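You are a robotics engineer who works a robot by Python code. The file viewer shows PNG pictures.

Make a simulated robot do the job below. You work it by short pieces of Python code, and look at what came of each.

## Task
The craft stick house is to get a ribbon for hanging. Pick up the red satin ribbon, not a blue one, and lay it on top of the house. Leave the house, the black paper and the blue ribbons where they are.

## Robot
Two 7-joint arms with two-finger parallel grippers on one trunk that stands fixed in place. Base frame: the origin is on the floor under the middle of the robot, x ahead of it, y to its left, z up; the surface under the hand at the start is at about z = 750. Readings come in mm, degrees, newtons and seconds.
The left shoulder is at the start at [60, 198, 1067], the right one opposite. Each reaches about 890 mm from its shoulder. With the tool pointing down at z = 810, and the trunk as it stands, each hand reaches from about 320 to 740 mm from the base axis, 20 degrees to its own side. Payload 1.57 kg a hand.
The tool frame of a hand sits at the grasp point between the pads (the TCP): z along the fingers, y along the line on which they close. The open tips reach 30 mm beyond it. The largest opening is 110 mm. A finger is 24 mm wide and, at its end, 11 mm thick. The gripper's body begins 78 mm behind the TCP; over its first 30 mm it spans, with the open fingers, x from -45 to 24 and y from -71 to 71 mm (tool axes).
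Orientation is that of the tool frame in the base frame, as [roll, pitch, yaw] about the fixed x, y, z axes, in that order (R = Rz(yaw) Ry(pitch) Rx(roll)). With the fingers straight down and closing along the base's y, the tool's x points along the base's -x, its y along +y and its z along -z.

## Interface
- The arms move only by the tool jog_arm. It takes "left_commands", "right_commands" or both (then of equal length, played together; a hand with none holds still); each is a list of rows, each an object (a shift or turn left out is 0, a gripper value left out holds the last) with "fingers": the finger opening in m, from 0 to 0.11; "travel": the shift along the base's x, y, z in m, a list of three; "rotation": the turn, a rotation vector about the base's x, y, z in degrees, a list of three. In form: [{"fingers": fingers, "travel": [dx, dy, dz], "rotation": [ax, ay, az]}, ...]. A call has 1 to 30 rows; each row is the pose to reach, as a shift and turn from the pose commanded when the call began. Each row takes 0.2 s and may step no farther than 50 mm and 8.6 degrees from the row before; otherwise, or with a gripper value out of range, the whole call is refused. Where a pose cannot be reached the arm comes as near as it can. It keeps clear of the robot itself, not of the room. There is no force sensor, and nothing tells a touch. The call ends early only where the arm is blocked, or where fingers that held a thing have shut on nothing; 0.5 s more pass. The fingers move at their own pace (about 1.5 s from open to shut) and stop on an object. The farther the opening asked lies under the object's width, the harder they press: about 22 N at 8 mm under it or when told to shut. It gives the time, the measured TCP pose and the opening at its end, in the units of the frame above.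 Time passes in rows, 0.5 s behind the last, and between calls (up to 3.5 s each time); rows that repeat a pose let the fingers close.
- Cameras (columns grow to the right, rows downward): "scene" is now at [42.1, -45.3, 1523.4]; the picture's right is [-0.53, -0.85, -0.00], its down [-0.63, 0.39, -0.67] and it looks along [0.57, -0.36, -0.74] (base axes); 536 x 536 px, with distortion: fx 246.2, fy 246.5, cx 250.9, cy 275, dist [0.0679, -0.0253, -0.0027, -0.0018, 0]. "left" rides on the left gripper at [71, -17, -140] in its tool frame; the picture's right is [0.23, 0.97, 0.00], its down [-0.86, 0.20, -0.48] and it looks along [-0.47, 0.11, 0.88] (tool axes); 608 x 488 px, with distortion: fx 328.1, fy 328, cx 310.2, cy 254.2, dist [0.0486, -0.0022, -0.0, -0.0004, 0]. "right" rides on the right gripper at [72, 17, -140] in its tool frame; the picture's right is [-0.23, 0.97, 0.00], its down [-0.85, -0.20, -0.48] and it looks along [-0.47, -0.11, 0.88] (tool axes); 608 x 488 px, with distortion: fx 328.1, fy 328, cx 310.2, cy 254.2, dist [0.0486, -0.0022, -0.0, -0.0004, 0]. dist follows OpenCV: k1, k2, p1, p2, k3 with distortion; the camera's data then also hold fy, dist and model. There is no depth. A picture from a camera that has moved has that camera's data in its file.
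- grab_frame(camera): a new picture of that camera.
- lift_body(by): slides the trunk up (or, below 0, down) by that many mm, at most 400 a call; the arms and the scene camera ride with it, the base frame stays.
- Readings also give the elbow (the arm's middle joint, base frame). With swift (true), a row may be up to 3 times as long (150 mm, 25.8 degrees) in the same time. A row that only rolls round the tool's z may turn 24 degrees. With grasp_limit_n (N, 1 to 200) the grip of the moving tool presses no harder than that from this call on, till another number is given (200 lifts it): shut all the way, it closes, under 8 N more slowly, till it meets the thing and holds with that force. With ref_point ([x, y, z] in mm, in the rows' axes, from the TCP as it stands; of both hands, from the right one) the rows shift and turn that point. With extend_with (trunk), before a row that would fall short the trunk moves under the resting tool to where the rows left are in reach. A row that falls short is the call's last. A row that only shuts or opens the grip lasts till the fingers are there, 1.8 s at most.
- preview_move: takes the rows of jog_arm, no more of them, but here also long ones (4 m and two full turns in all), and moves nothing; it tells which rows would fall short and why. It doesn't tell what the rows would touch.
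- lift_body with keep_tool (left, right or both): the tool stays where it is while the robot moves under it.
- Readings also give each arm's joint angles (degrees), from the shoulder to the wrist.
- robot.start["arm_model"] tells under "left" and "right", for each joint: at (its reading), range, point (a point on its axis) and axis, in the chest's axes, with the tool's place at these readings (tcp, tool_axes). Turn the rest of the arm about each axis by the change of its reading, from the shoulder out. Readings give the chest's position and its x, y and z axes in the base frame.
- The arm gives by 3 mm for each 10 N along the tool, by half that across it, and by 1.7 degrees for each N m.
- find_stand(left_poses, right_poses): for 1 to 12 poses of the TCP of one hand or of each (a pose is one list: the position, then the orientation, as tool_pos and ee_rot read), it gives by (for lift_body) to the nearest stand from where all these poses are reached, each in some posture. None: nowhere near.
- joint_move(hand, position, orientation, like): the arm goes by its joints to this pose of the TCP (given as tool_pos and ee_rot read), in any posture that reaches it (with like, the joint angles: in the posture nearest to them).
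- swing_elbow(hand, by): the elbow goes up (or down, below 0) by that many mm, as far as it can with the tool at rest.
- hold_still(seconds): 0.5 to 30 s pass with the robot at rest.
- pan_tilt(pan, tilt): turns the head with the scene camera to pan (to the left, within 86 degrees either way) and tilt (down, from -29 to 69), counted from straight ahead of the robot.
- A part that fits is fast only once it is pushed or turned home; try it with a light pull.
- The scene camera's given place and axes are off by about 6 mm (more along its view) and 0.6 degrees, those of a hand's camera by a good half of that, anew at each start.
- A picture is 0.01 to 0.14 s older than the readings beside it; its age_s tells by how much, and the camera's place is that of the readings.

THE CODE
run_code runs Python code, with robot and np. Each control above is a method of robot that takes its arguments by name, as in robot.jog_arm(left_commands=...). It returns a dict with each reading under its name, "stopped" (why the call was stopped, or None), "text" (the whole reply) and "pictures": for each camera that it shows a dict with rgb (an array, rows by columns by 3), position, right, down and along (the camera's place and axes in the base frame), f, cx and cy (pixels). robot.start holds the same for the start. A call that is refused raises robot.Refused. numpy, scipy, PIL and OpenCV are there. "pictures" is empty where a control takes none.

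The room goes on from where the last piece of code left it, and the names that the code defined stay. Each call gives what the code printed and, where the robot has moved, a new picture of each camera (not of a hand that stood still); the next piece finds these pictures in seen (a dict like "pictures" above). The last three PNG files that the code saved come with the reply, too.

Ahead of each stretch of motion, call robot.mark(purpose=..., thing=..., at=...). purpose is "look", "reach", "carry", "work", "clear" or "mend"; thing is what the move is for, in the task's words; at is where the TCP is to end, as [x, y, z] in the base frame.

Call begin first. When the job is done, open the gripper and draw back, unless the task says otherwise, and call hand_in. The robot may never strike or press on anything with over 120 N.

Request:
begin()

```text
The code runs in /workdir/runs/start0.
clock: 0.0
left_tool_pos: [460.5, -39.9, 1006.1]
left_ee_rot: [-179.9, 0.1, 179.9]
left_opening: 109.9
left_joint angles: [-48.1, 32.4, -16.7, 91.9, -8.5, 68.1, 37.0]
left_elbow: [199.3, 148.2, 1343.7]
right_tool_pos: [311.2, -342.4, 1011.8]
right_ee_rot: [-180.0, -0.1, 180.0]
right_opening: 110.2
right_joint angles: [23.3, -19.7, 6.1, 128.8, -18.7, 65.8, -10.5]
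right_elbow: [-3.1, -271.7, 1362.9]
trunk travel left (down, up): [-515.0, 75.0]
chest position: [1.2, -0.5, 1066.6]
chest axes: [[1.0, 0.0002, -0.001], [-0.0002, 1.0, 0.0009], [0.001, -0.0009, 1.0]]
head pan, tilt: [-32.0, 47.6]
at 0 s; pictures: scene, right, left
```

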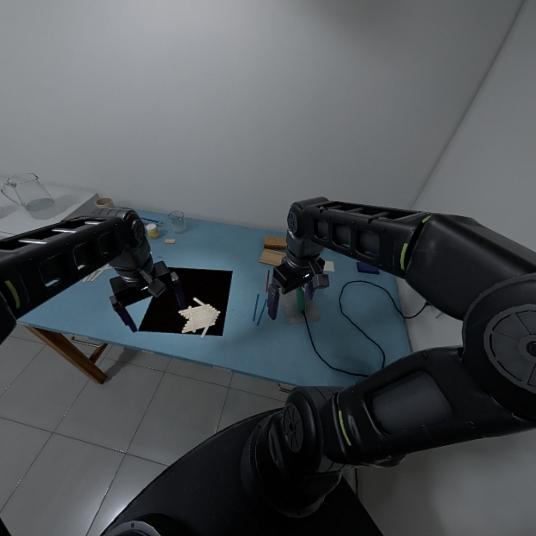

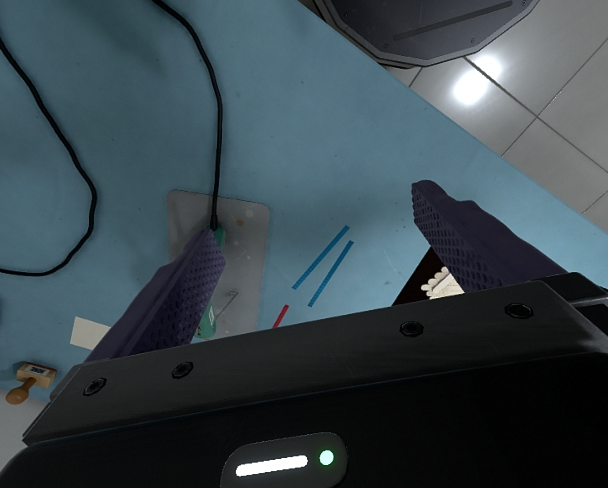

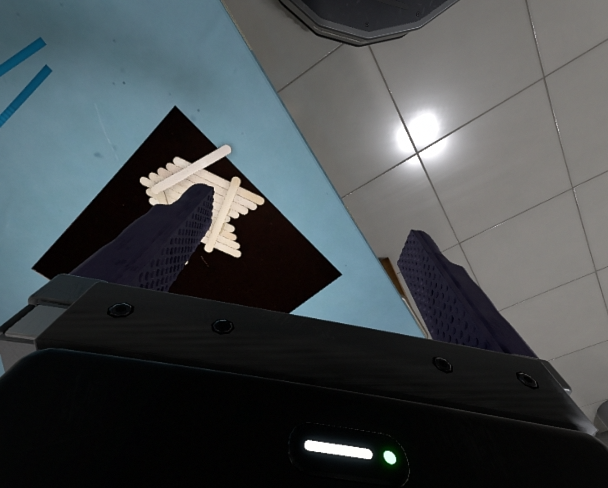

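```python
import cv2, numpy as np
from PIL import Image
S=robot.start
print(S.keys())
for k,v in S['pictures'].items():
    print(k,{a:(b if a!='rgb' else b.shape) for a,b in v.items()})
print(S['arm_model'])
def crop(p,box,sc,name):
    im=Image.fromarray(p['rgb']).crop(box)
    im=im.resize((im.width*sc,im.height*sc),Image.LANCZOS); im.save(name)
P=S['pictures']
crop(P['scene'],(130,220,350,370),5,'a.png')
crop(P['right'],(180,180,460,360),4,'b.png')
crop(P['left'],(110,110,310,290),5,'c.png')
```

```text
dict_keys(['stopped', 'text', 'clock', 'left_tool_pos', 'left_ee_rot', 'left_opening', 'left_joint angles', 'left_elbow', 'right_tool_pos', 'right_ee_rot', 'right_opening', 'right_joint angles', 'right_elbow', 'trunk travel left (down, up)', 'chest position', 'chest axes', 'head pan, tilt', 'pictures', 'arm_model'])
scene {'position': array([  42.1,  -45.3, 1523.4]), 'right': array([-5.290e-01, -8.486e-01, -2.000e-04]), 'down': array([-0.6269,  0.391 , -0.6739]), 'along': array([ 0.572 , -0.3564, -0.7388]), 'f': 246.2, 'cx': 250.9, 'cy': 275.0, 'fy': 246.5, 'dist': array([ 0.0679, -0.0253, -0.0027, -0.0018,  0.    ]), 'model': 'radial', 'age_s': 0.032, 'rgb': (536, 536, 3)}
right {'position': array([ 240.3, -327.4, 1151.4]), 'right': array([ 0.2266,  0.974 , -0.0011]), 'down': array([ 0.8561, -0.1987,  0.4771]), 'along': array([ 0.4645, -0.109 , -0.8789]), 'f': 328.1, 'cx': 310.2, 'cy': 254.2, 'fy': 328.0, 'dist': array([ 0.0486, -0.0022, -0.    , -0.0004,  0.    ]), 'model': 'radial', 'age_s': 0.04, 'rgb': (488, 608, 3)}
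left {'position': array([ 390.4,  -56.1, 1146.5]), 'right': array([-2.270e-01,  9.739e-01, -5.000e-04]), 'down': array([0.8557, 0.1997, 0.4772]), 'along': array([ 0.4649,  0.1079, -0.8788]), 'f': 328.1, 'cx': 310.2, 'cy': 254.2, 'fy': 328.0, 'dist': array([ 0.0486, -0.0022, -0.    , -0.0004,  0.    ]), 'model': 'radial', 'age_s': 0.03, 'rgb': (488, 608, 3)}
{'left': {'at': [-48.1, 32.38, -16.68, 91.91, -8.49, 68.13, 36.99], 'range': [[-129.0, 129.0], [-84.0, 118.0], [-147.0, 147.0], [2.0, 147.0], [-164.0, 164.0], [-81.0, 81.0], [-172.0, 172.0]], 'point': [[59.1, 144.3, -150.4], [58.9, 199.3, 0.1], [91.9, 191.6, 86.1], [196.0, 153.2, 274.4], [289.3, 89.6, 267.8], [458.3, -37.7, 183.4], [458.5, -37.7, 113.4]], 'axis': [[-0.0009, 0.3437, 0.9391], [0.7446, 0.6271, -0.2288], [-0.3567, 0.0841, -0.9304], [0.5513, 0.823, -0.137], [-0.7419, 0.5587, 0.3708], [0.6016, 0.7988, 0.0002], [-0.0016, 0.001, 1.0]], 'slides': [False, False, False, False, False, False, False], 'tcp': [458.7, -37.9, -59.6], 'tool_axes': [[-1.0, -0.0001, -0.0016], [-0.0001, 1.0, -0.001], [0.0016, -0.001, -1.0]]}, 'right': {'at': [23.33, -19.68, 6.12, 128.79, -18.74, 65.76, -10.46], 'range': [[-129.0, 129.0], [-84.0, 118.0], [-147.0, 147.0], [2.0, 147.0], [-164.0, 164.0], [-81.0, 81.0], [-172.0, 172.0]], 'point': [[59.1, -142.7, -150.1], [58.9, -197.5, 0.5], [30.3, -215.7, 86.4], [-4.0, -271.5, 295.0], [103.8, -303.2, 282.2], [308.2, -341.0, 188.9], [308.2, -341.0, 118.9]], 'axis': [[0.0009, 0.3421, -0.9397], [0.3956, 0.8629, 0.3145], [-0.3101, -0.1968, 0.9301], [0.3012, 0.9076, 0.2925], [0.8971, -0.1658, -0.4095], [0.1815, 0.9834, -0.0006], [0.0009, -0.0008, -1.0]], 'slides': [False, False, False, False, False, False, False], 'tcp': [308.4, -341.1, -54.1], 'tool_axes': [[-1.0, -0.0001, -0.0009], [-0.0001, 1.0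, -0.0008], [0.0009, -0.0008, -1.0]]}}
at 0 s; pictures: a.png, b.png, c.png
```

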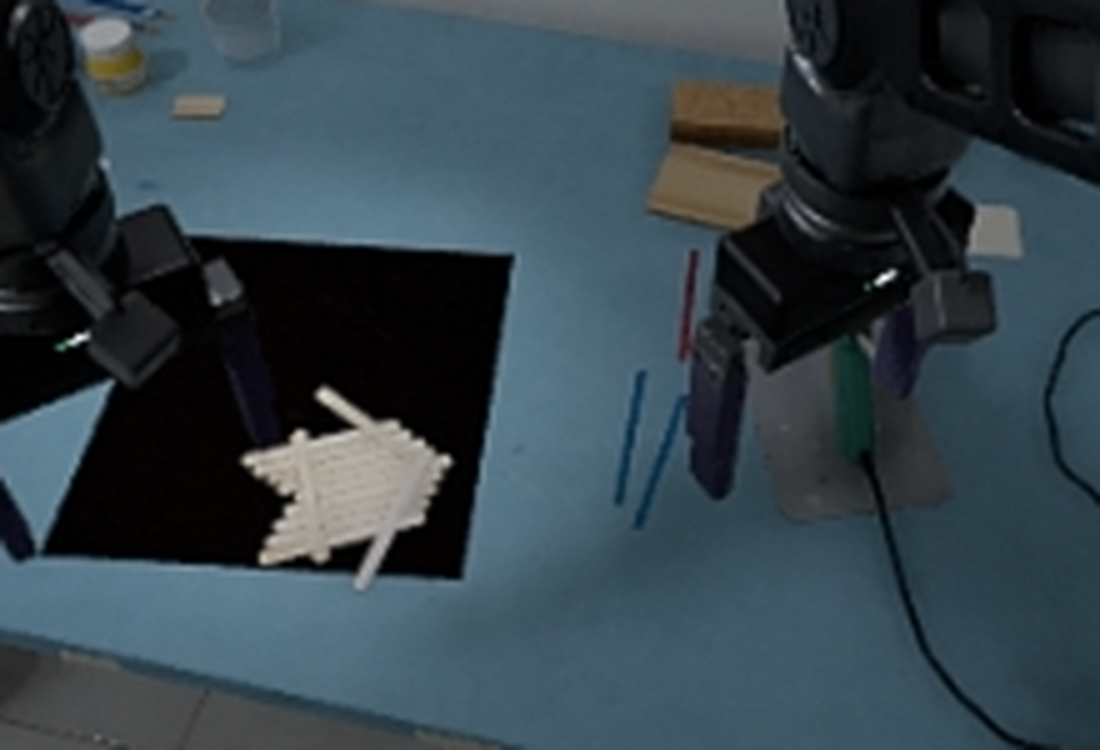

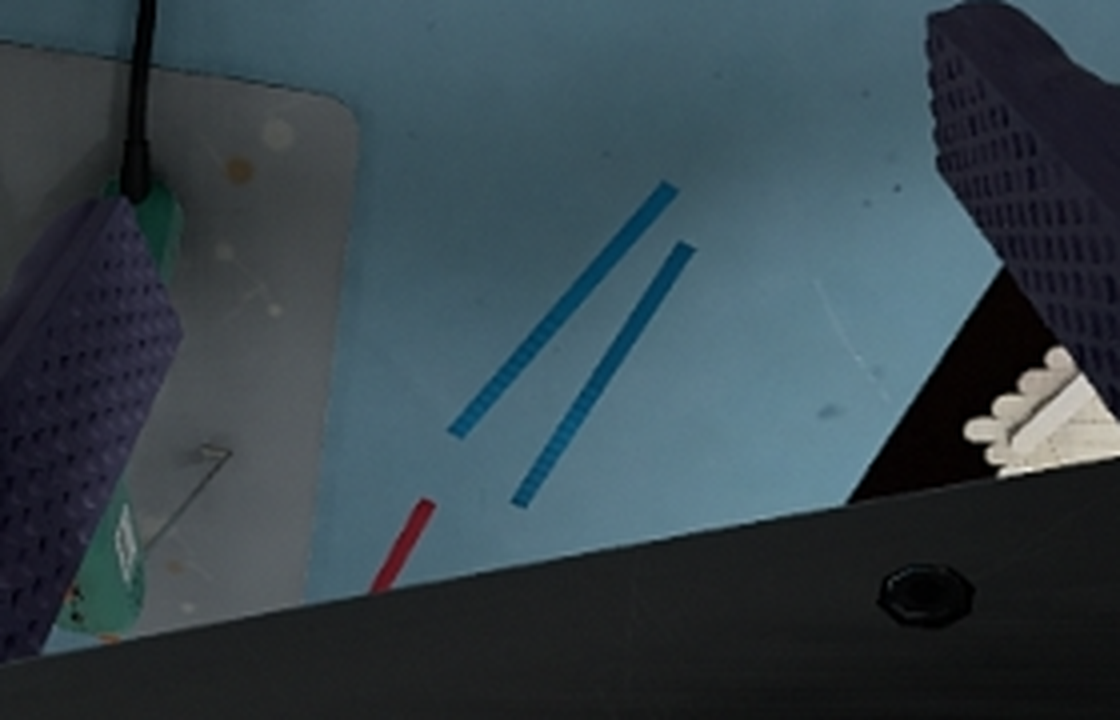

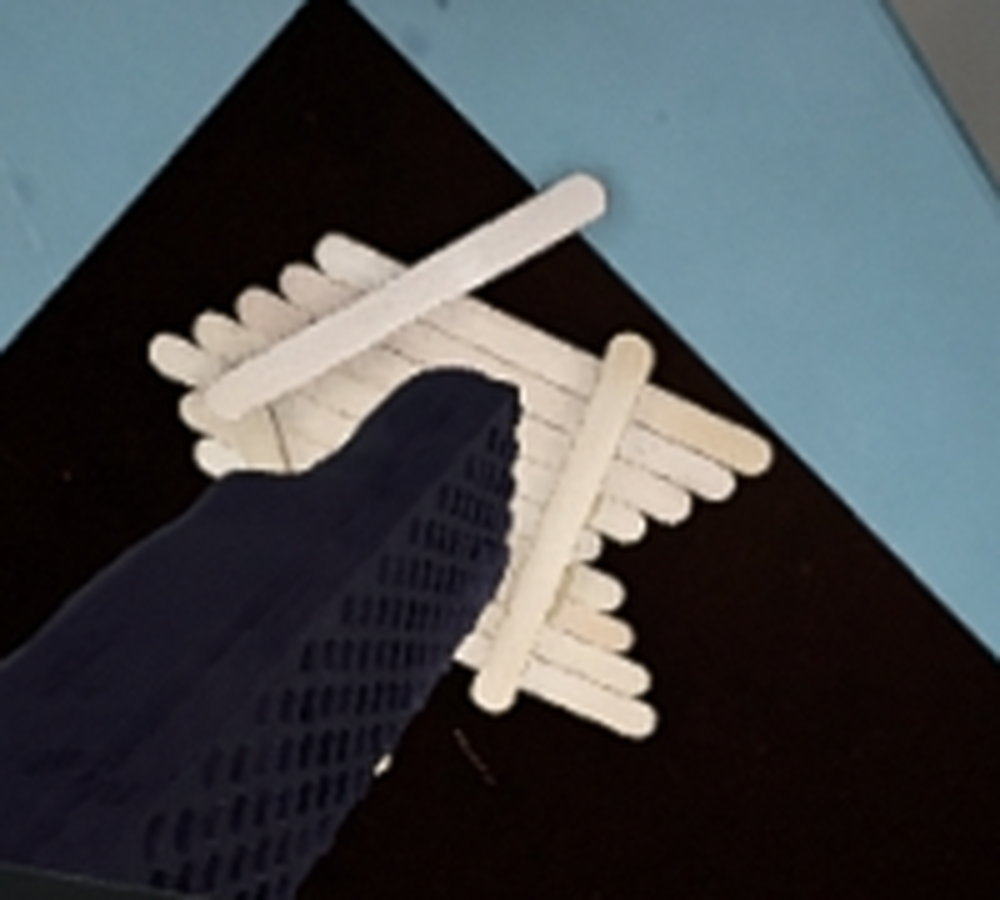

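```python
def KD(p): return np.array([[p['f'],0,p['cx']],[0,p['fy'],p['cy']],[0,0,1.]]),np.array(p['dist'],float)
def Rm(p): return np.array([p['right'],p['down'],p['along']],float)
def ray(p,u,v):
    K,D=KD(p); n=cv2.undistortPoints(np.array([[[u,v]]],float),K,D)[0,0]
    d=Rm(p).T@np.array([n[0],n[1],1]); return np.array(p['position'],float),d/np.linalg.norm(d)
def onz(p,u,v,z=750):
    o,d=ray(p,u,v); return o+d*(z-o[2])/d[2]
def proj(p,X):
    X=np.atleast_2d(np.array(X,float)); K,D=KD(p)
    c=(X-np.array(p['position']))@Rm(p).T
    return cv2.projectPoints(c,np.zeros(3),np.zeros(3),K,D)[0][:,0]
def tri(obs):
    A=np.zeros((3,3));b=np.zeros(3);rs=[]
    for p,u,v in obs:
        o,d=ray(p,u,v);M=np.eye(3)-np.outer(d,d);A+=M;b+=M@o;rs.append((o,M))
    X=np.linalg.solve(A,b); return X.round(1),[round(float(np.linalg.norm(M@(X-o))),1) for o,M in rs]
def top(p,xr,yr,z,sc,name=None,grid=50):
    xs=np.arange(xr[1],xr[0],-1/sc); ys=np.arange(yr[1],yr[0],-1/sc)
    X,Y=np.meshgrid(xs,ys,indexing='ij')
    uv=proj(p,np.stack([X.ravel(),Y.ravel(),np.full(X.size,z)],1)).reshape(X.shape+(2,)).astype(np.float32)
    im=cv2.remap(p['rgb'],uv[...,0],uv[...,1],cv2.INTER_CUBIC).copy()
    if grid:
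      for x in range(int(np.ceil(xr[0]/grid)*grid),int(xr[1]),grid):
        r=int((xr[1]-x)*sc); cv2.putText(im,str(x),(2,r),0,0.45,(255,255,0),1)
        for y in range(int(np.ceil(yr[0]/grid)*grid),int(yr[1]),grid):
            c=int((yr[1]-y)*sc); cv2.drawMarker(im,(c,r),(255,255,0),0,6,1); cv2.putText(im,str(y),(c,12),0,0.45,(255,255,0),1)
    if name: Image.fromarray(im).save(name)
    return im
def cp(x,y,box,sc): return (box[0]+(x+.5)/sc-.5, box[1]+(y+.5)/sc-.5)
sc_=P['scene'];r_=P['right'];l_=P['left']
sb=(130,220);rb=(180,180);lb=(110,110)
print('blueA near',tri([(sc_,*cp(619,505,sb,5)),(r_,*cp(686,245,rb,4)),(l_,49,67.5)]),tri([(r_,*cp(686,245,rb,4)),(l_,49,67.5)]))
print('blueB near',tri([(sc_,*cp(637,528,sb,5)),(r_,*cp(671,185,rb,4)),(l_,43.5,41)]),tri([(r_,*cp(671,185,rb,4)),(l_,43.5,41)]))
print('blueA far',tri([(sc_,*cp(642,370,sb,5)),(r_,*cp(519,505,rb,4))]))
print('red near',tri([(sc_,*cp(684,360,sb,5)),(r_,*cp(428,501,rb,4))]))
print(onz(sc_,*cp(684,360,sb,5)),onz(sc_,*cp(695,250,sb,5)),onz(r_,*cp(428,501,rb,4)),onz(r_,*cp(380,592,rb,4)))
top(sc_,(250,700),(-550,50),750,1.8,'a.png')
top(r_,(250,700),(-550,50),750,1.8,'b.png')
top(l_,(250,700),(-550,50),750,1.8,'c.png')
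```

```text
blueA near (array([ 450.1, -315.9,  742.5]), [5.5, 2.5, 3.8]) (array([ 449.6, -318.7,  743.6]), [1.4, 1.4])
blueB near (array([ 427.1, -317. ,  742.2]), [5.7, 2.6, 4.1]) (array([ 426.6, -320. ,  743.3]), [1.7, 1.7])
blueA far (array([ 562.6, -404.2,  717.6]), [0.6, 0.6])
red near (array([ 554.1, -440.7,  715.3]), [0.4, 0.4])
[ 531.71087887 -423.51177063  750.        ] [ 627.11042682 -500.28260816  750.        ] [ 529.58669625 -431.84796833  750.        ] [ 568.29331181 -461.80843111  750.        ]
at 0 s; pictures: a.png, b.png, c.png
```

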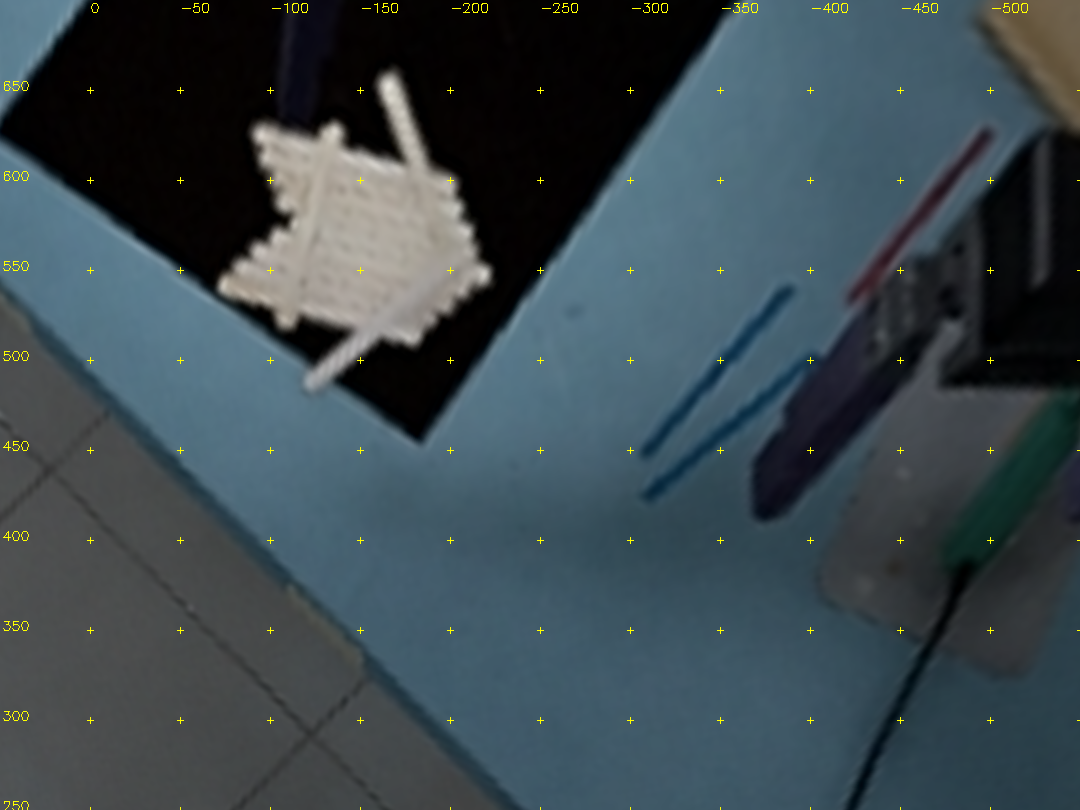

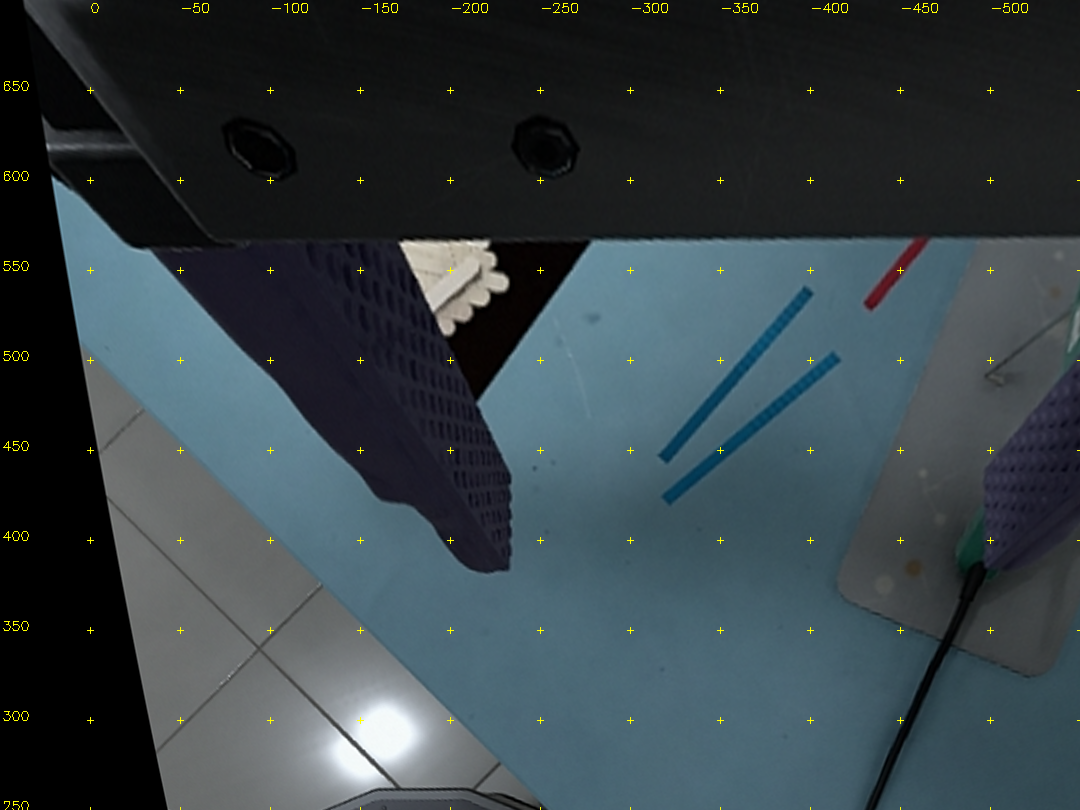

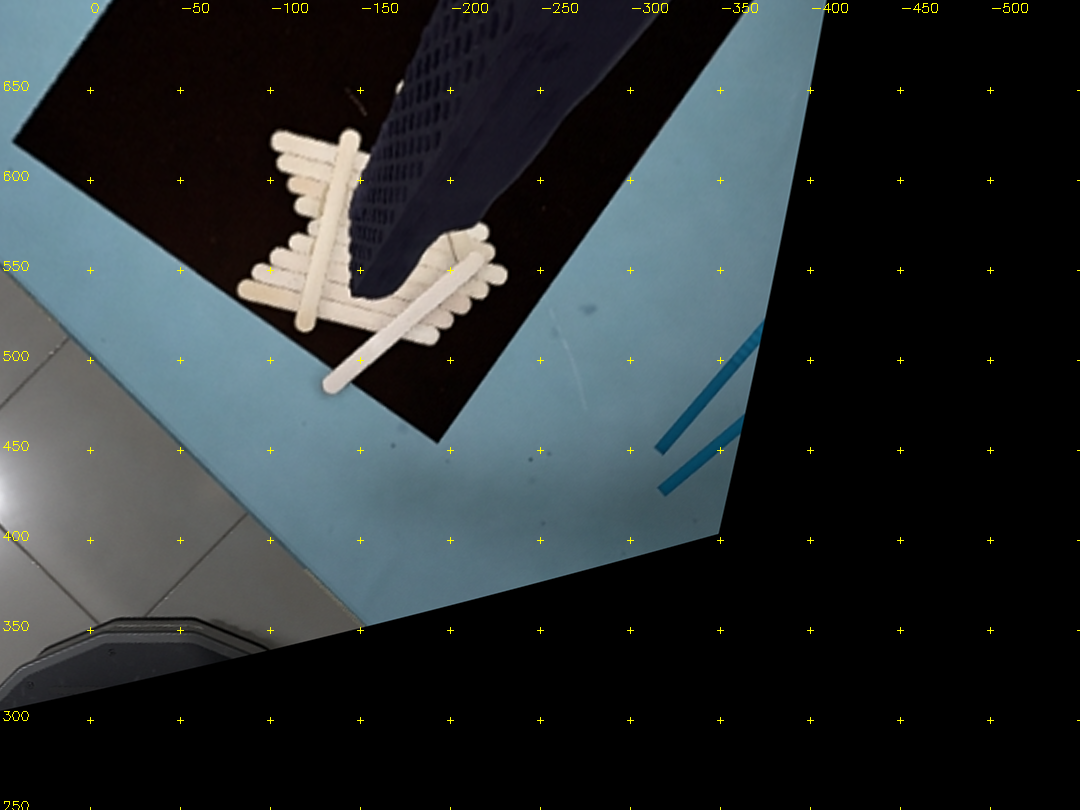

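```python
from scipy.spatial.transform import Rotation as Ro
def sm(t): return t*t*(3-2*t)
p0=np.array(S['right_tool_pos'])
def row(d,yaw,f=None):
    r={'travel':[float(x)/1000 for x in d],'rotation':[0,0,float(yaw)]}
    if f is not None: r['fingers']=float(f)/1000
    return r
for yaw in (-68,-104):
    pv=robot.preview_move(right_commands=[row(np.array([577,-470,860])-p0,-38.5,36),row(np.array([577,-470,778])-p0,-38.5),row(np.array([577,-470,880])-p0,-38.5),row(np.array([565,-165,880])-p0,yaw),row(np.array([565,-165,786])-p0,yaw)])
    print(pv['text'])
```

```text
every row is in reach
every row is in reach
at 0 s; pictures: scene
```

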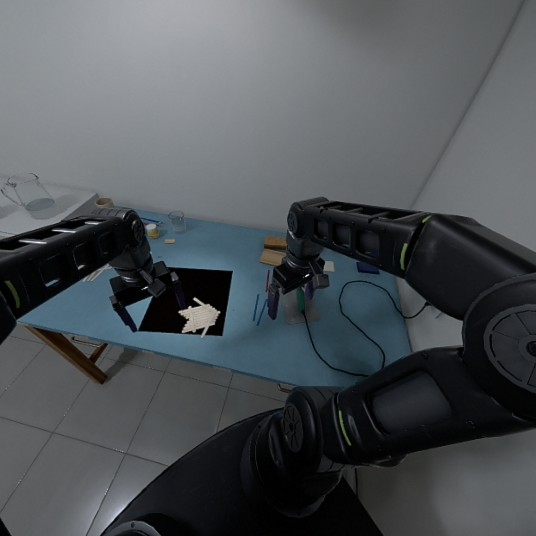

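```python
robot.mark(purpose="reach",thing="red satin ribbon",at=[577,-470,780])
cmd=p0.copy(); cyaw=0.
tgt=np.array([577,-469,865.]); N=12
rows=[]
for i in range(1,N+1):
    t=i/N; s=sm(t); d=(tgt-cmd)*s; d[2]=(tgt-cmd)[2]*sm(t**1.5)
    rows.append(row(d,-38.5*s,110+(36-110)*min(1,t*1.3)))
r=robot.jog_arm(right_commands=rows); print(r['text'])
cmd=tgt.copy(); cyaw=-38.5
```

```text
clock: 3.7
left_tool_pos: [460.7, -40.3, 1006.4]
left_ee_rot: [180.0, 0.0, 179.9]
left_opening: 109.9
left_joint angles: [-48.2, 32.3, -16.7, 92.0, -8.5, 68.2, 37.1]
left_elbow: [197.1, 151.1, 1340.2]
right_tool_pos: [574.6, -468.6, 867.8]
right_ee_rot: [179.7, 0.0, 141.6]
right_opening: 34.8
right_joint angles: [25.4, 42.5, 0.9, 65.1, -20.6, 65.0, 21.2]
right_elbow: [272.2, -364.6, 1221.4]
right joints allow a turn about the tool's z of: [180.0, -210.0]
trunk travel left (down, up): [-515.0, 75.0]
chest position: [2.9, -1.8, 1066.9]
chest axes: [[1.0, 0.0, -0.0019], [0.0, 1.0, 0.0012], [0.0019, -0.0012, 1.0]]
head pan, tilt: [-32.0, 47.6]
at 4 s; pictures: scene, right
```

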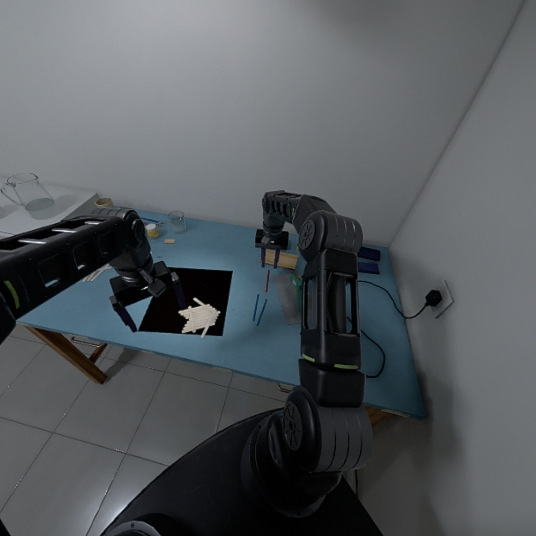

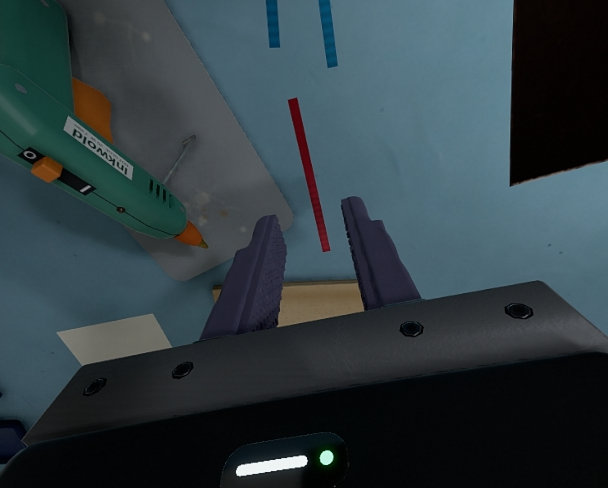

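```python
r1=seen['right']; s1=seen['scene']
print({a:b for a,b in r1.items() if a!='rgb'})
crop(r1,(230,20,400,280),4,'a.png')
top(r1,(450,700),(-620,-330),750,3.5,'b.png')
crop(r_,(265,215,365,335),8,'c.png')
```

```text
{'position': array([ 530. , -412.8, 1008. ]), 'right': array([0.7822, 0.623 , 0.0035]), 'down': array([ 0.5463, -0.6885,  0.4769]), 'along': array([ 0.2996, -0.3712, -0.8789]), 'f': 328.1, 'cx': 310.2, 'cy': 254.2, 'fy': 328.0, 'dist': array([ 0.0486, -0.0022, -0.    , -0.0004,  0.    ]), 'model': 'radial', 'age_s': 0.025}
at 4 s; pictures: a.png, b.png, c.png
```

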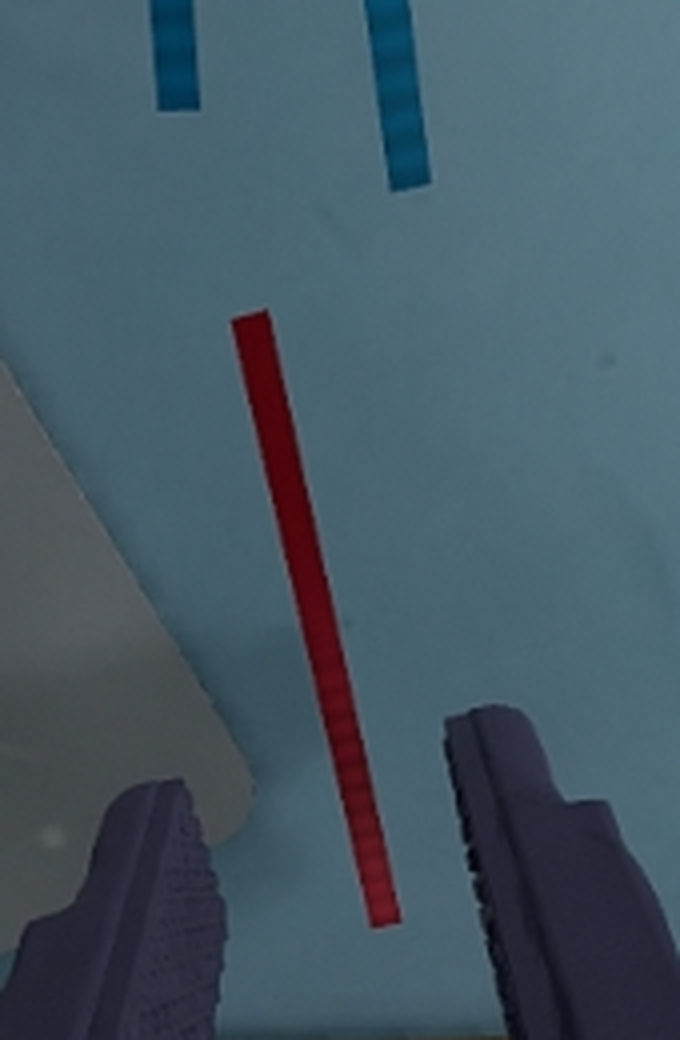

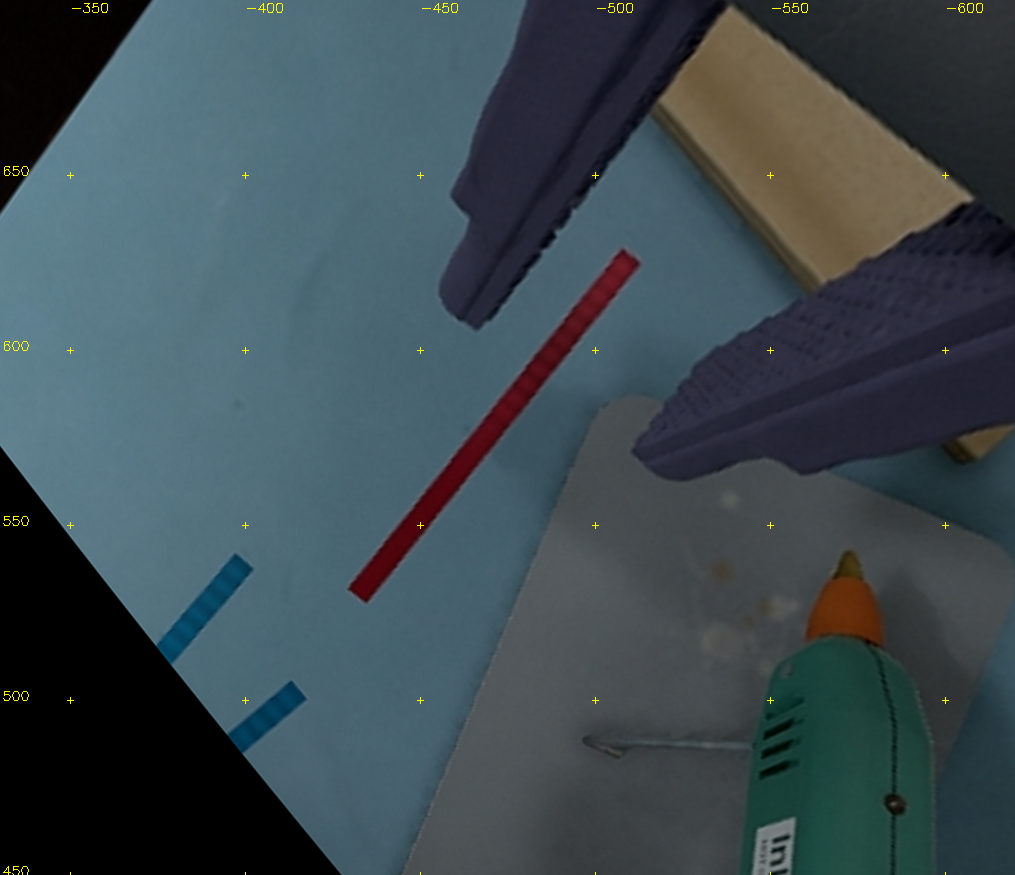

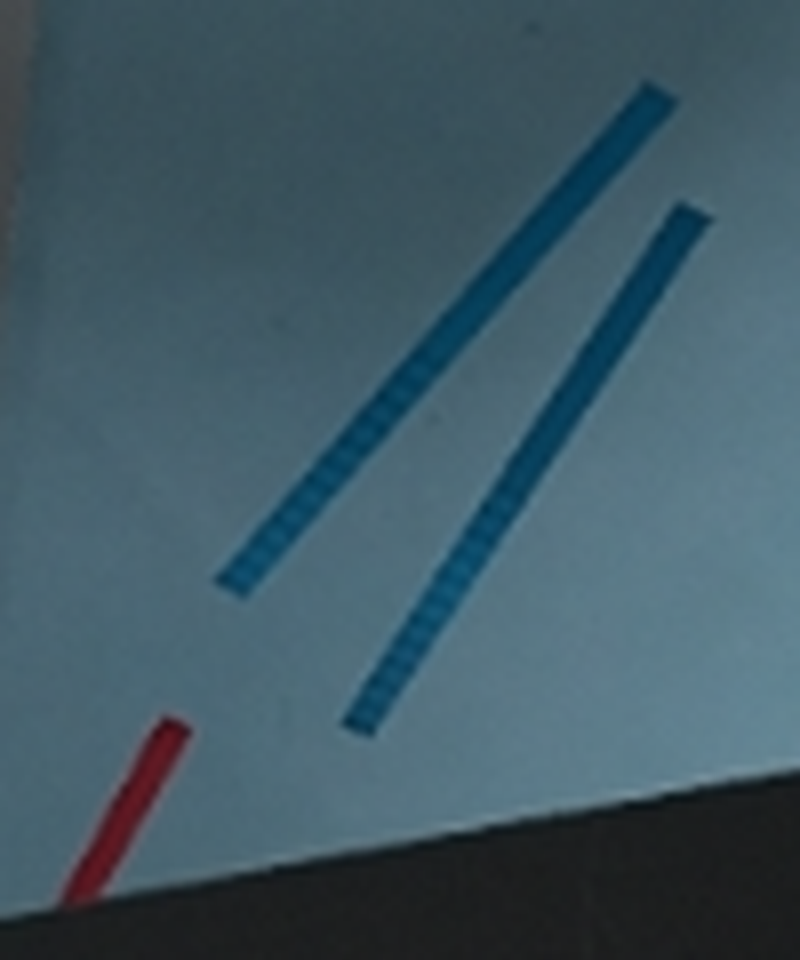

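```python
a=(230,20);c=(265,215)
print(tri([(r1,*cp(250,314,a,4)),(r_,*cp(178,720,c,8))]))
print(tri([(r1,*cp(411,187,a,4)),(r_,*cp(356,731,c,8))]))
print(tri([(r1,*cp(179,110,a,4)),(r_,*cp(228,590,c,8))]))
e1=onz(r1,*cp(250,314,a,4));e2=onz(r1,*cp(387,926,a,4));print(e1,e2,(e1+e2)/2,np.linalg.norm(e2-e1),np.degrees(np.arctan2(*(e2-e1)[[1,0]])))
def toolpts(r,pts):
    R=Ro.from_euler('xyz',r['right_ee_rot'],degrees=True).as_matrix(); return np.array(r['right_tool_pos'])+np.array(pts)@R.T
w=r['right_opening']/2
uv=proj(r1,toolpts(r,[[x,y,30] for x in (12,6,0,-12) for y in (w,-w)]));print(uv)
im=cv2.resize(r1['rgb'][170:340,200:420],None,fx=5,fy=5,interpolation=cv2.INTER_CUBIC)
im=(255*(im/255.)**0.6).astype(np.uint8)
for u,v in uv: cv2.circle(im,(int((u-200+.5)*5),int((v-170+.5)*5)),3,(255,255,0),-1)
Image.fromarray(im).save('a.png')
print('gun label',tri([(r1,128,168),(r_,*cp(127,565,rb,4))]), 'tip',tri([(r1,188,225),(r_,*cp(108,637,rb,4))]))
g=robot.grab_frame(camera='right');print(g['text'])
```

```text
(array([ 530. , -431.8,  748.7]), [0.0, 0.0])
(array([ 539.9, -399.4,  749.1]), [0.1, 0.1])
(array([ 503. , -415.1,  749.1]), [0.2, 0.2])
[ 529.97173401 -431.73597764  750.        ] [ 627.2871694  -510.37822853  750.        ] [ 578.6294517  -471.05710308  750.        ] 125.11953320965114 -38.94226430960012
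[[336.16385418 194.27098133]
 [273.7068081  208.11354225]
 [338.23802634 204.65793932]
 [276.71989503 218.06511323]
 [340.24922938 214.71281945]
 [279.63655934 227.70586515]
 [344.09595841 233.89829876]
 [285.20137448 246.12090253]]
gun label (array([ 480.2, -512.4,  821.7]), [0.6, 0.6]) tip (array([ 521.4, -537.4,  802.7]), [3.7, 3.7])
taken
at 4 s; pictures: a.png
```

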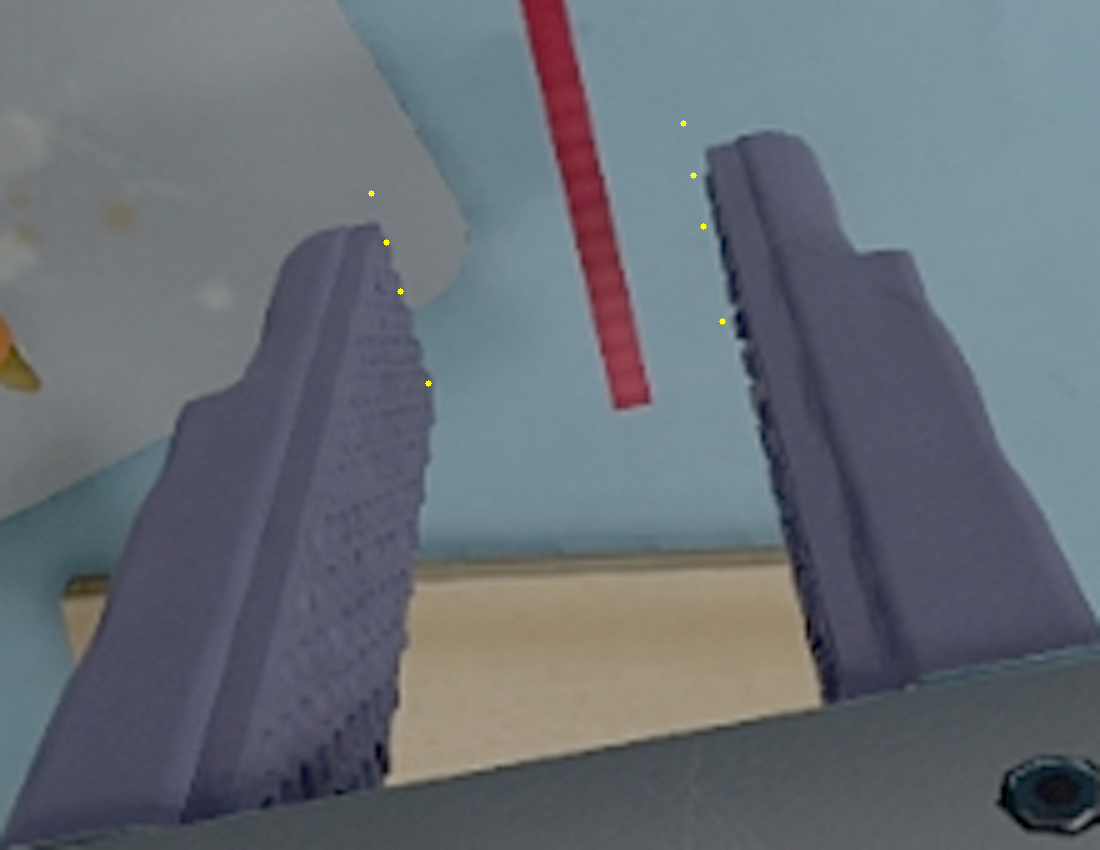

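```python
robot.mark(purpose="reach",thing="red satin ribbon",at=[578,-471.5,780])
cur=np.array([575.6,-468.6,868.1]); tgt=np.array([578.2,-471.6,780.0]); N=7
rows=[]
for i in range(1,N+1):
    t=i/N; s=sm(t**0.8); d=(tgt-cur)*sm(min(1,t*1.6)); d[2]=(tgt-cur)[2]*s
    rows.append(row(d,-0.5*s,23))
r=robot.jog_arm(right_commands=rows); print(r['text'])
r2=robot.grab_frame(camera='right')['pictures']['right'];print(r2['position'])
def zoom(p,box,sc,name,g=0.6):
    im=cv2.resize(p['rgb'][box[1]:box[3],box[0]:box[2]],None,fx=sc,fy=sc,interpolation=cv2.INTER_CUBIC)
    Image.fromarray((255*(im/255.)**g).astype(np.uint8)).save(name)
zoom(r2,(210,80,420,340),4,'a.png')
```

```text
clock: 5.7
left_tool_pos: [460.5, -40.1, 1006.3]
left_ee_rot: [180.0, 0.0, 179.9]
left_opening: 109.9
left_joint angles: [-48.2, 32.4, -16.7, 91.9, -8.5, 68.2, 37.1]
left_elbow: [198.0, 155.0, 1341.3]
right_tool_pos: [578.2, -472.7, 779.9]
right_ee_rot: [180.0, 0.0, 141.2]
right_opening: 23.0
right_joint angles: [27.2, 51.8, -0.6, 63.0, -20.7, 57.3, 21.4]
right_elbow: [297.1, -367.2, 1178.3]
right joints allow a turn about the tool's z of: [180.0, -210.0]
trunk travel left (down, up): [-515.0, 75.0]
chest position: [2.5, -1.3, 1066.9]
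chest axes: [[1.0, 0.0001, -0.0015], [-0.0001, 1.0, 0.0008], [0.0015, -0.0008, 1.0]]
head pan, tilt: [-32.0, 47.6]
[ 535.  -414.5  921.7]
at 6 s; pictures: scene, right, a.png
```

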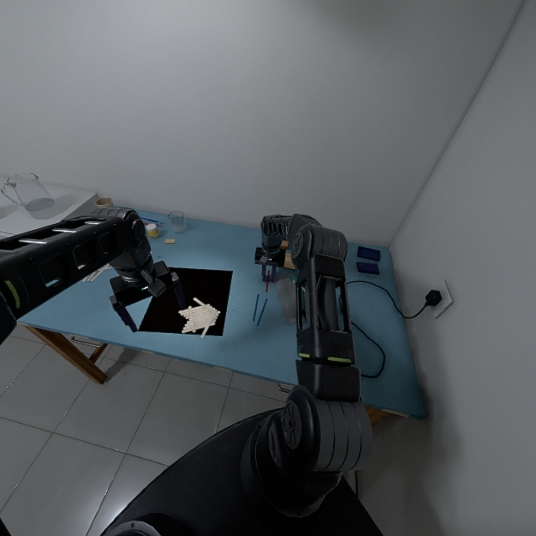

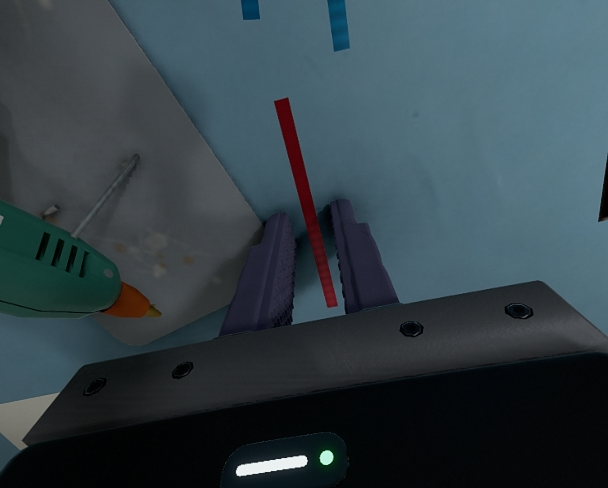

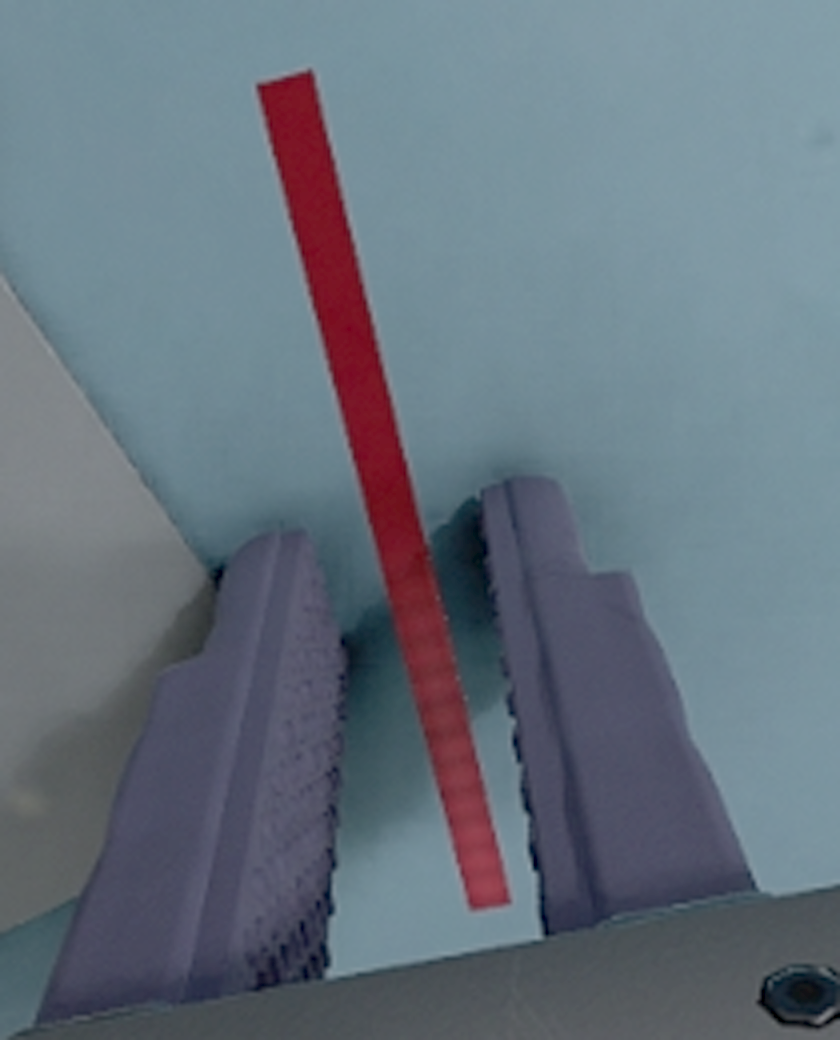

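```python
b=(210,80)
print(seen['right']['position'],r2['position'],g['pictures']['right']['position'],r1['position'])
print(seen['right']['along'],r2['along'])
for q in (r2,seen['right']):
    print(tri([(r1,*cp(250,314,a,4)),(q,*cp(285,78,b,4))]),tri([(r1,*cp(387,926,a,4)),(q,*cp(491,908,b,4))]),tri([(r_,*cp(178,720,c,8)),(q,*cp(285,78,b,4))]))
    for z in (746,748,750,752):
        print(z,np.linalg.norm(onz(r1,*cp(250,314,a,4),z)-onz(r1,*cp(387,926,a,4),z)),np.linalg.norm(onz(q,*cp(285,78,b,4),z)-onz(q,*cp(491,908,b,4),z)))
zoom(r2,(250,180,380,280),8,'a.png')
```

```text
[ 535.  -414.5  921.7] [ 535.  -414.5  921.7] [ 530.  -412.8 1008. ] [ 530.  -412.8 1008. ]
[ 0.295  -0.379  -0.8771] [ 0.295  -0.379  -0.8771]
(array([ 530.2, -433.4,  730.2]), [0.3, 0.3]) (array([ 626.3, -509.1,  753. ]), [0.2, 0.2]) (array([ 530.8, -431.9,  747.7]), [0.1, 0.1])
746 127.05937093383176 128.27968525966355
748 126.08945207174145 126.81947256461902
750 125.11953320965114 125.35925986957442
752 124.14961434756079 123.89904717452981
(array([ 530.2, -433.4,  730.2]), [0.3, 0.3]) (array([ 626.3, -509.1,  753. ]), [0.2, 0.2]) (array([ 530.8, -431.9,  747.7]), [0.1, 0.1])
746 127.05937093383176 128.27968525966355
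748 126.08945207174145 126.81947256461902
750 125.11953320965114 125.35925986957442
752 124.14961434756079 123.89904717452981
at 6 s; pictures: a.png
```

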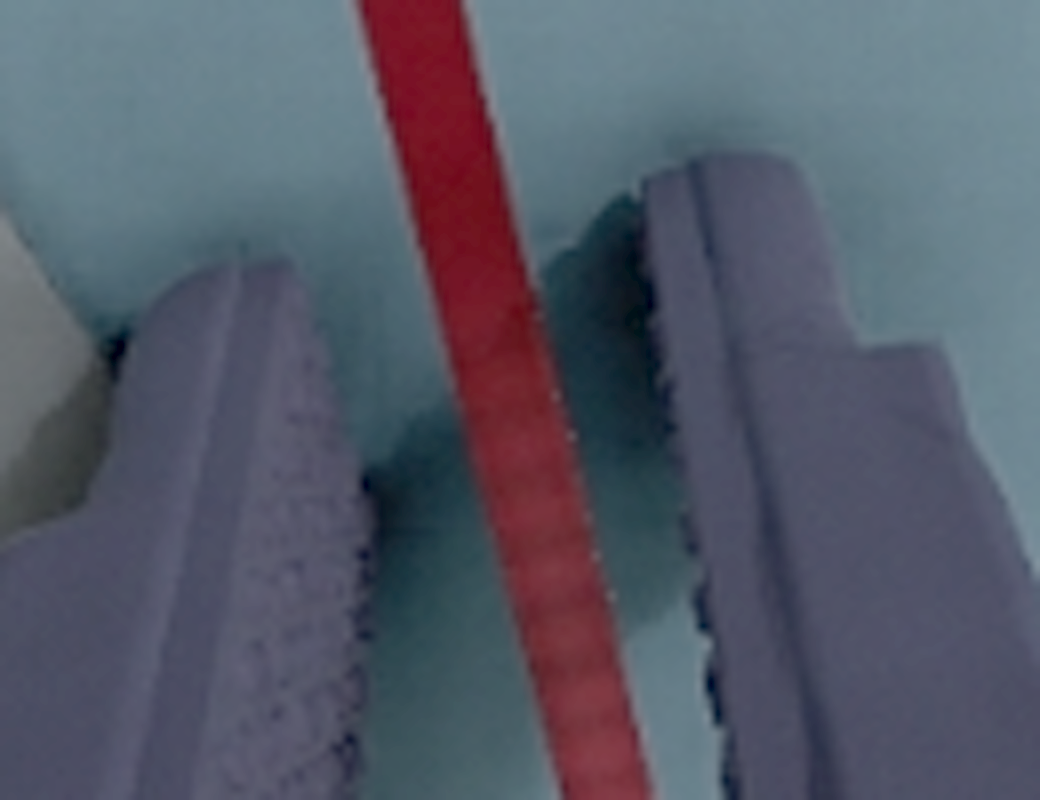

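```python
robot.mark(purpose="reach",thing="red satin ribbon",at=[578,-472,779])
r=robot.jog_arm(right_commands=[row([0,0,-0.6],0,0),row([0,0,-0.6],0,0)],grasp_limit_n=10); print(r['text'])
r3=robot.grab_frame(camera='right')['pictures']['right'];print(r3['position'])
zoom(r3,(210,80,420,340),4,'a.png')
```

```text
clock: 8.1
left_tool_pos: [460.5, -40.2, 1006.5]
left_ee_rot: [180.0, 0.0, 179.9]
left_opening: 109.9
left_joint angles: [-48.1, 32.4, -16.7, 91.8, -8.5, 68.3, 37.0]
left_elbow: [198.0, 155.0, 1341.3]
right_tool_pos: [577.0, -474.4, 781.3]
right_ee_rot: [-179.7, 0.2, 140.8]
right_opening: 1.6
right_joint angles: [27.1, 51.8, -1.0, 62.9, -20.8, 57.2, 21.8]
right_elbow: [297.1, -367.2, 1178.3]
right joints allow a turn about the tool's z of: [180.0, -210.0]
trunk travel left (down, up): [-515.0, 75.0]
chest position: [0.3, -0.5, 1066.6]
chest axes: [[1.0, 0.0, -0.001], [0.0, 1.0, 0.001], [0.001, -0.001, 1.0]]
head pan, tilt: [-32.0, 47.6]
[ 535.4 -415.2  921.9]
at 8 s; pictures: scene, right, a.png
```

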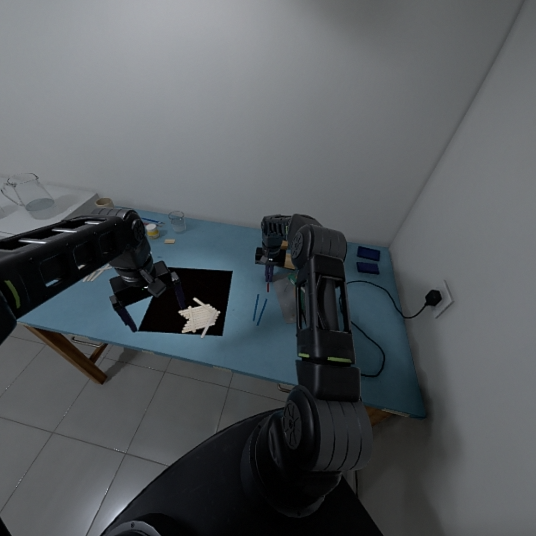

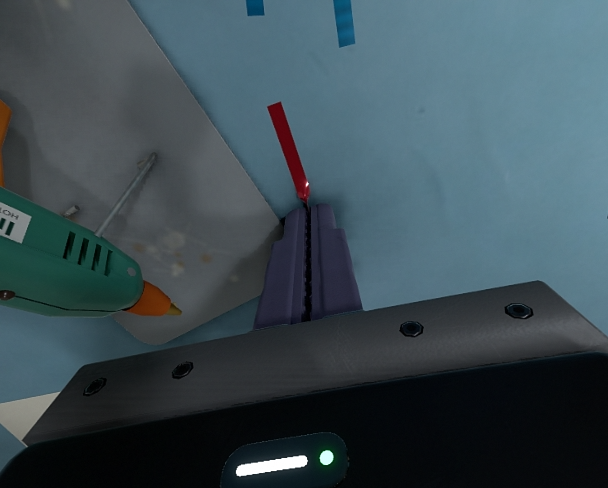

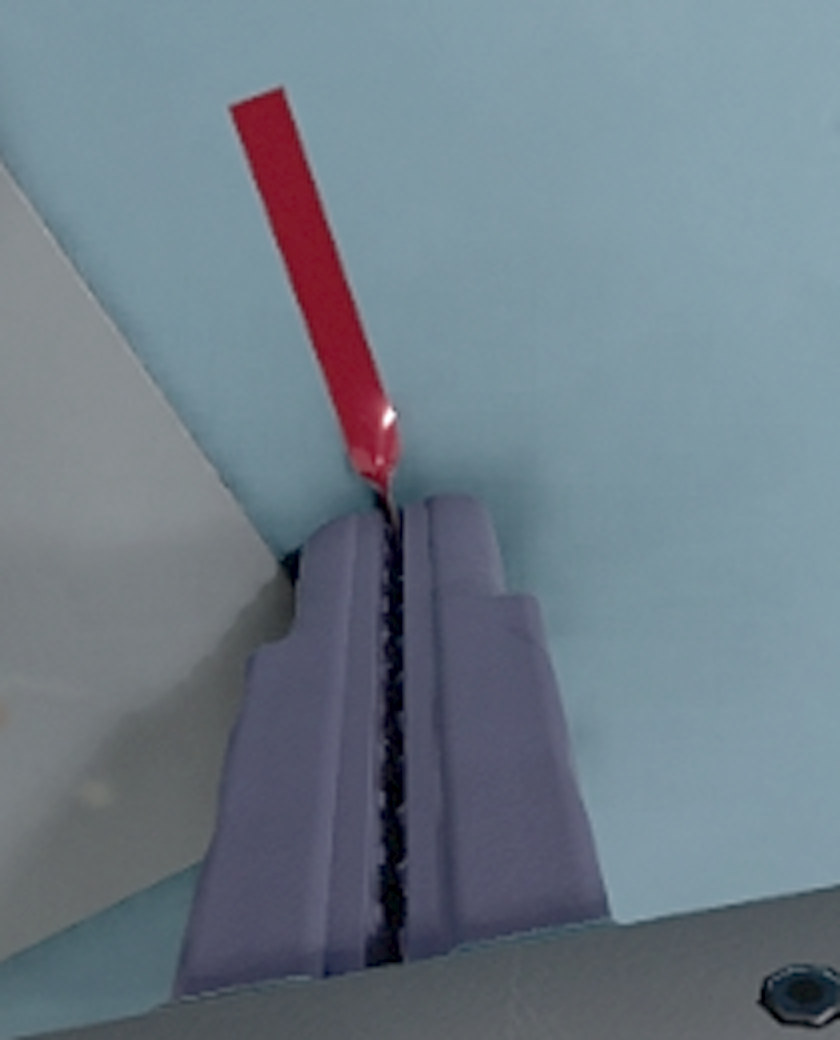

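```python
cur=np.array([578,-473,779.5]); tgt=np.array([565,-180,878.]); N=17
rows=[]
for i in range(1,N+1):
    t=i/N; s=sm(max(0,(t-0.22)/0.78)); d=(tgt-cur)*s; d[2]=(tgt-cur)[2]*sm(min(1,t/0.42))
    rows.append(row(d,-31*s))
pv=robot.preview_move(right_commands=rows); print(pv['text'])
if 'every row is in reach' in pv['text']:
    robot.mark(purpose="carry",thing="red satin ribbon",at=[563,-160,788])
    r=robot.jog_arm(right_commands=rows); print(r['text'])
    r4=robot.grab_frame(camera='right')['pictures']['right'];print(r4['position'])
    l4=robot.grab_frame(camera='left')['pictures']['left']
    s4=robot.grab_frame(camera='scene')['pictures']['scene']
    zoom(r4,(180,20,460,300),4,'a.png',0.8)
    zoom(s4,(140,240,290,350),7,'b.png',0.7)
    zoom(l4,(0,0,400,340),2,'c.png',0.8)
```

```text
every row is in reach
clock: 12.1
left_tool_pos: [460.7, -39.9, 1006.4]
left_ee_rot: [180.0, 0.0, 179.9]
left_opening: 109.9
left_joint angles: [-48.2, 32.3, -16.7, 92.0, -8.5, 68.1, 37.1]
left_elbow: [194.7, 153.6, 1343.4]
right_tool_pos: [566.7, -177.9, 875.7]
right_ee_rot: [-179.9, -0.3, 110.1]
right_opening: 1.4
right_joint angles: [-5.9, 38.3, -2.4, 89.5, -22.3, 55.7, 87.0]
right_elbow: [277.8, -254.0, 1283.4]
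right joints allow a turn about the tool's z of: [120.0, -280.0]
trunk travel left (down, up): [-515.0, 75.0]
chest position: [1.6, -0.7, 1069.0]
chest axes: [[1.0, 0.0, -0.0019], [0.0, 1.0, 0.0006], [0.0019, -0.0006, 1.0]]
head pan, tilt: [-32.0, 47.6]
[ 559.  -106.4 1017.3]
at 12 s; pictures: scene, right, a.png, b.png, c.png
```

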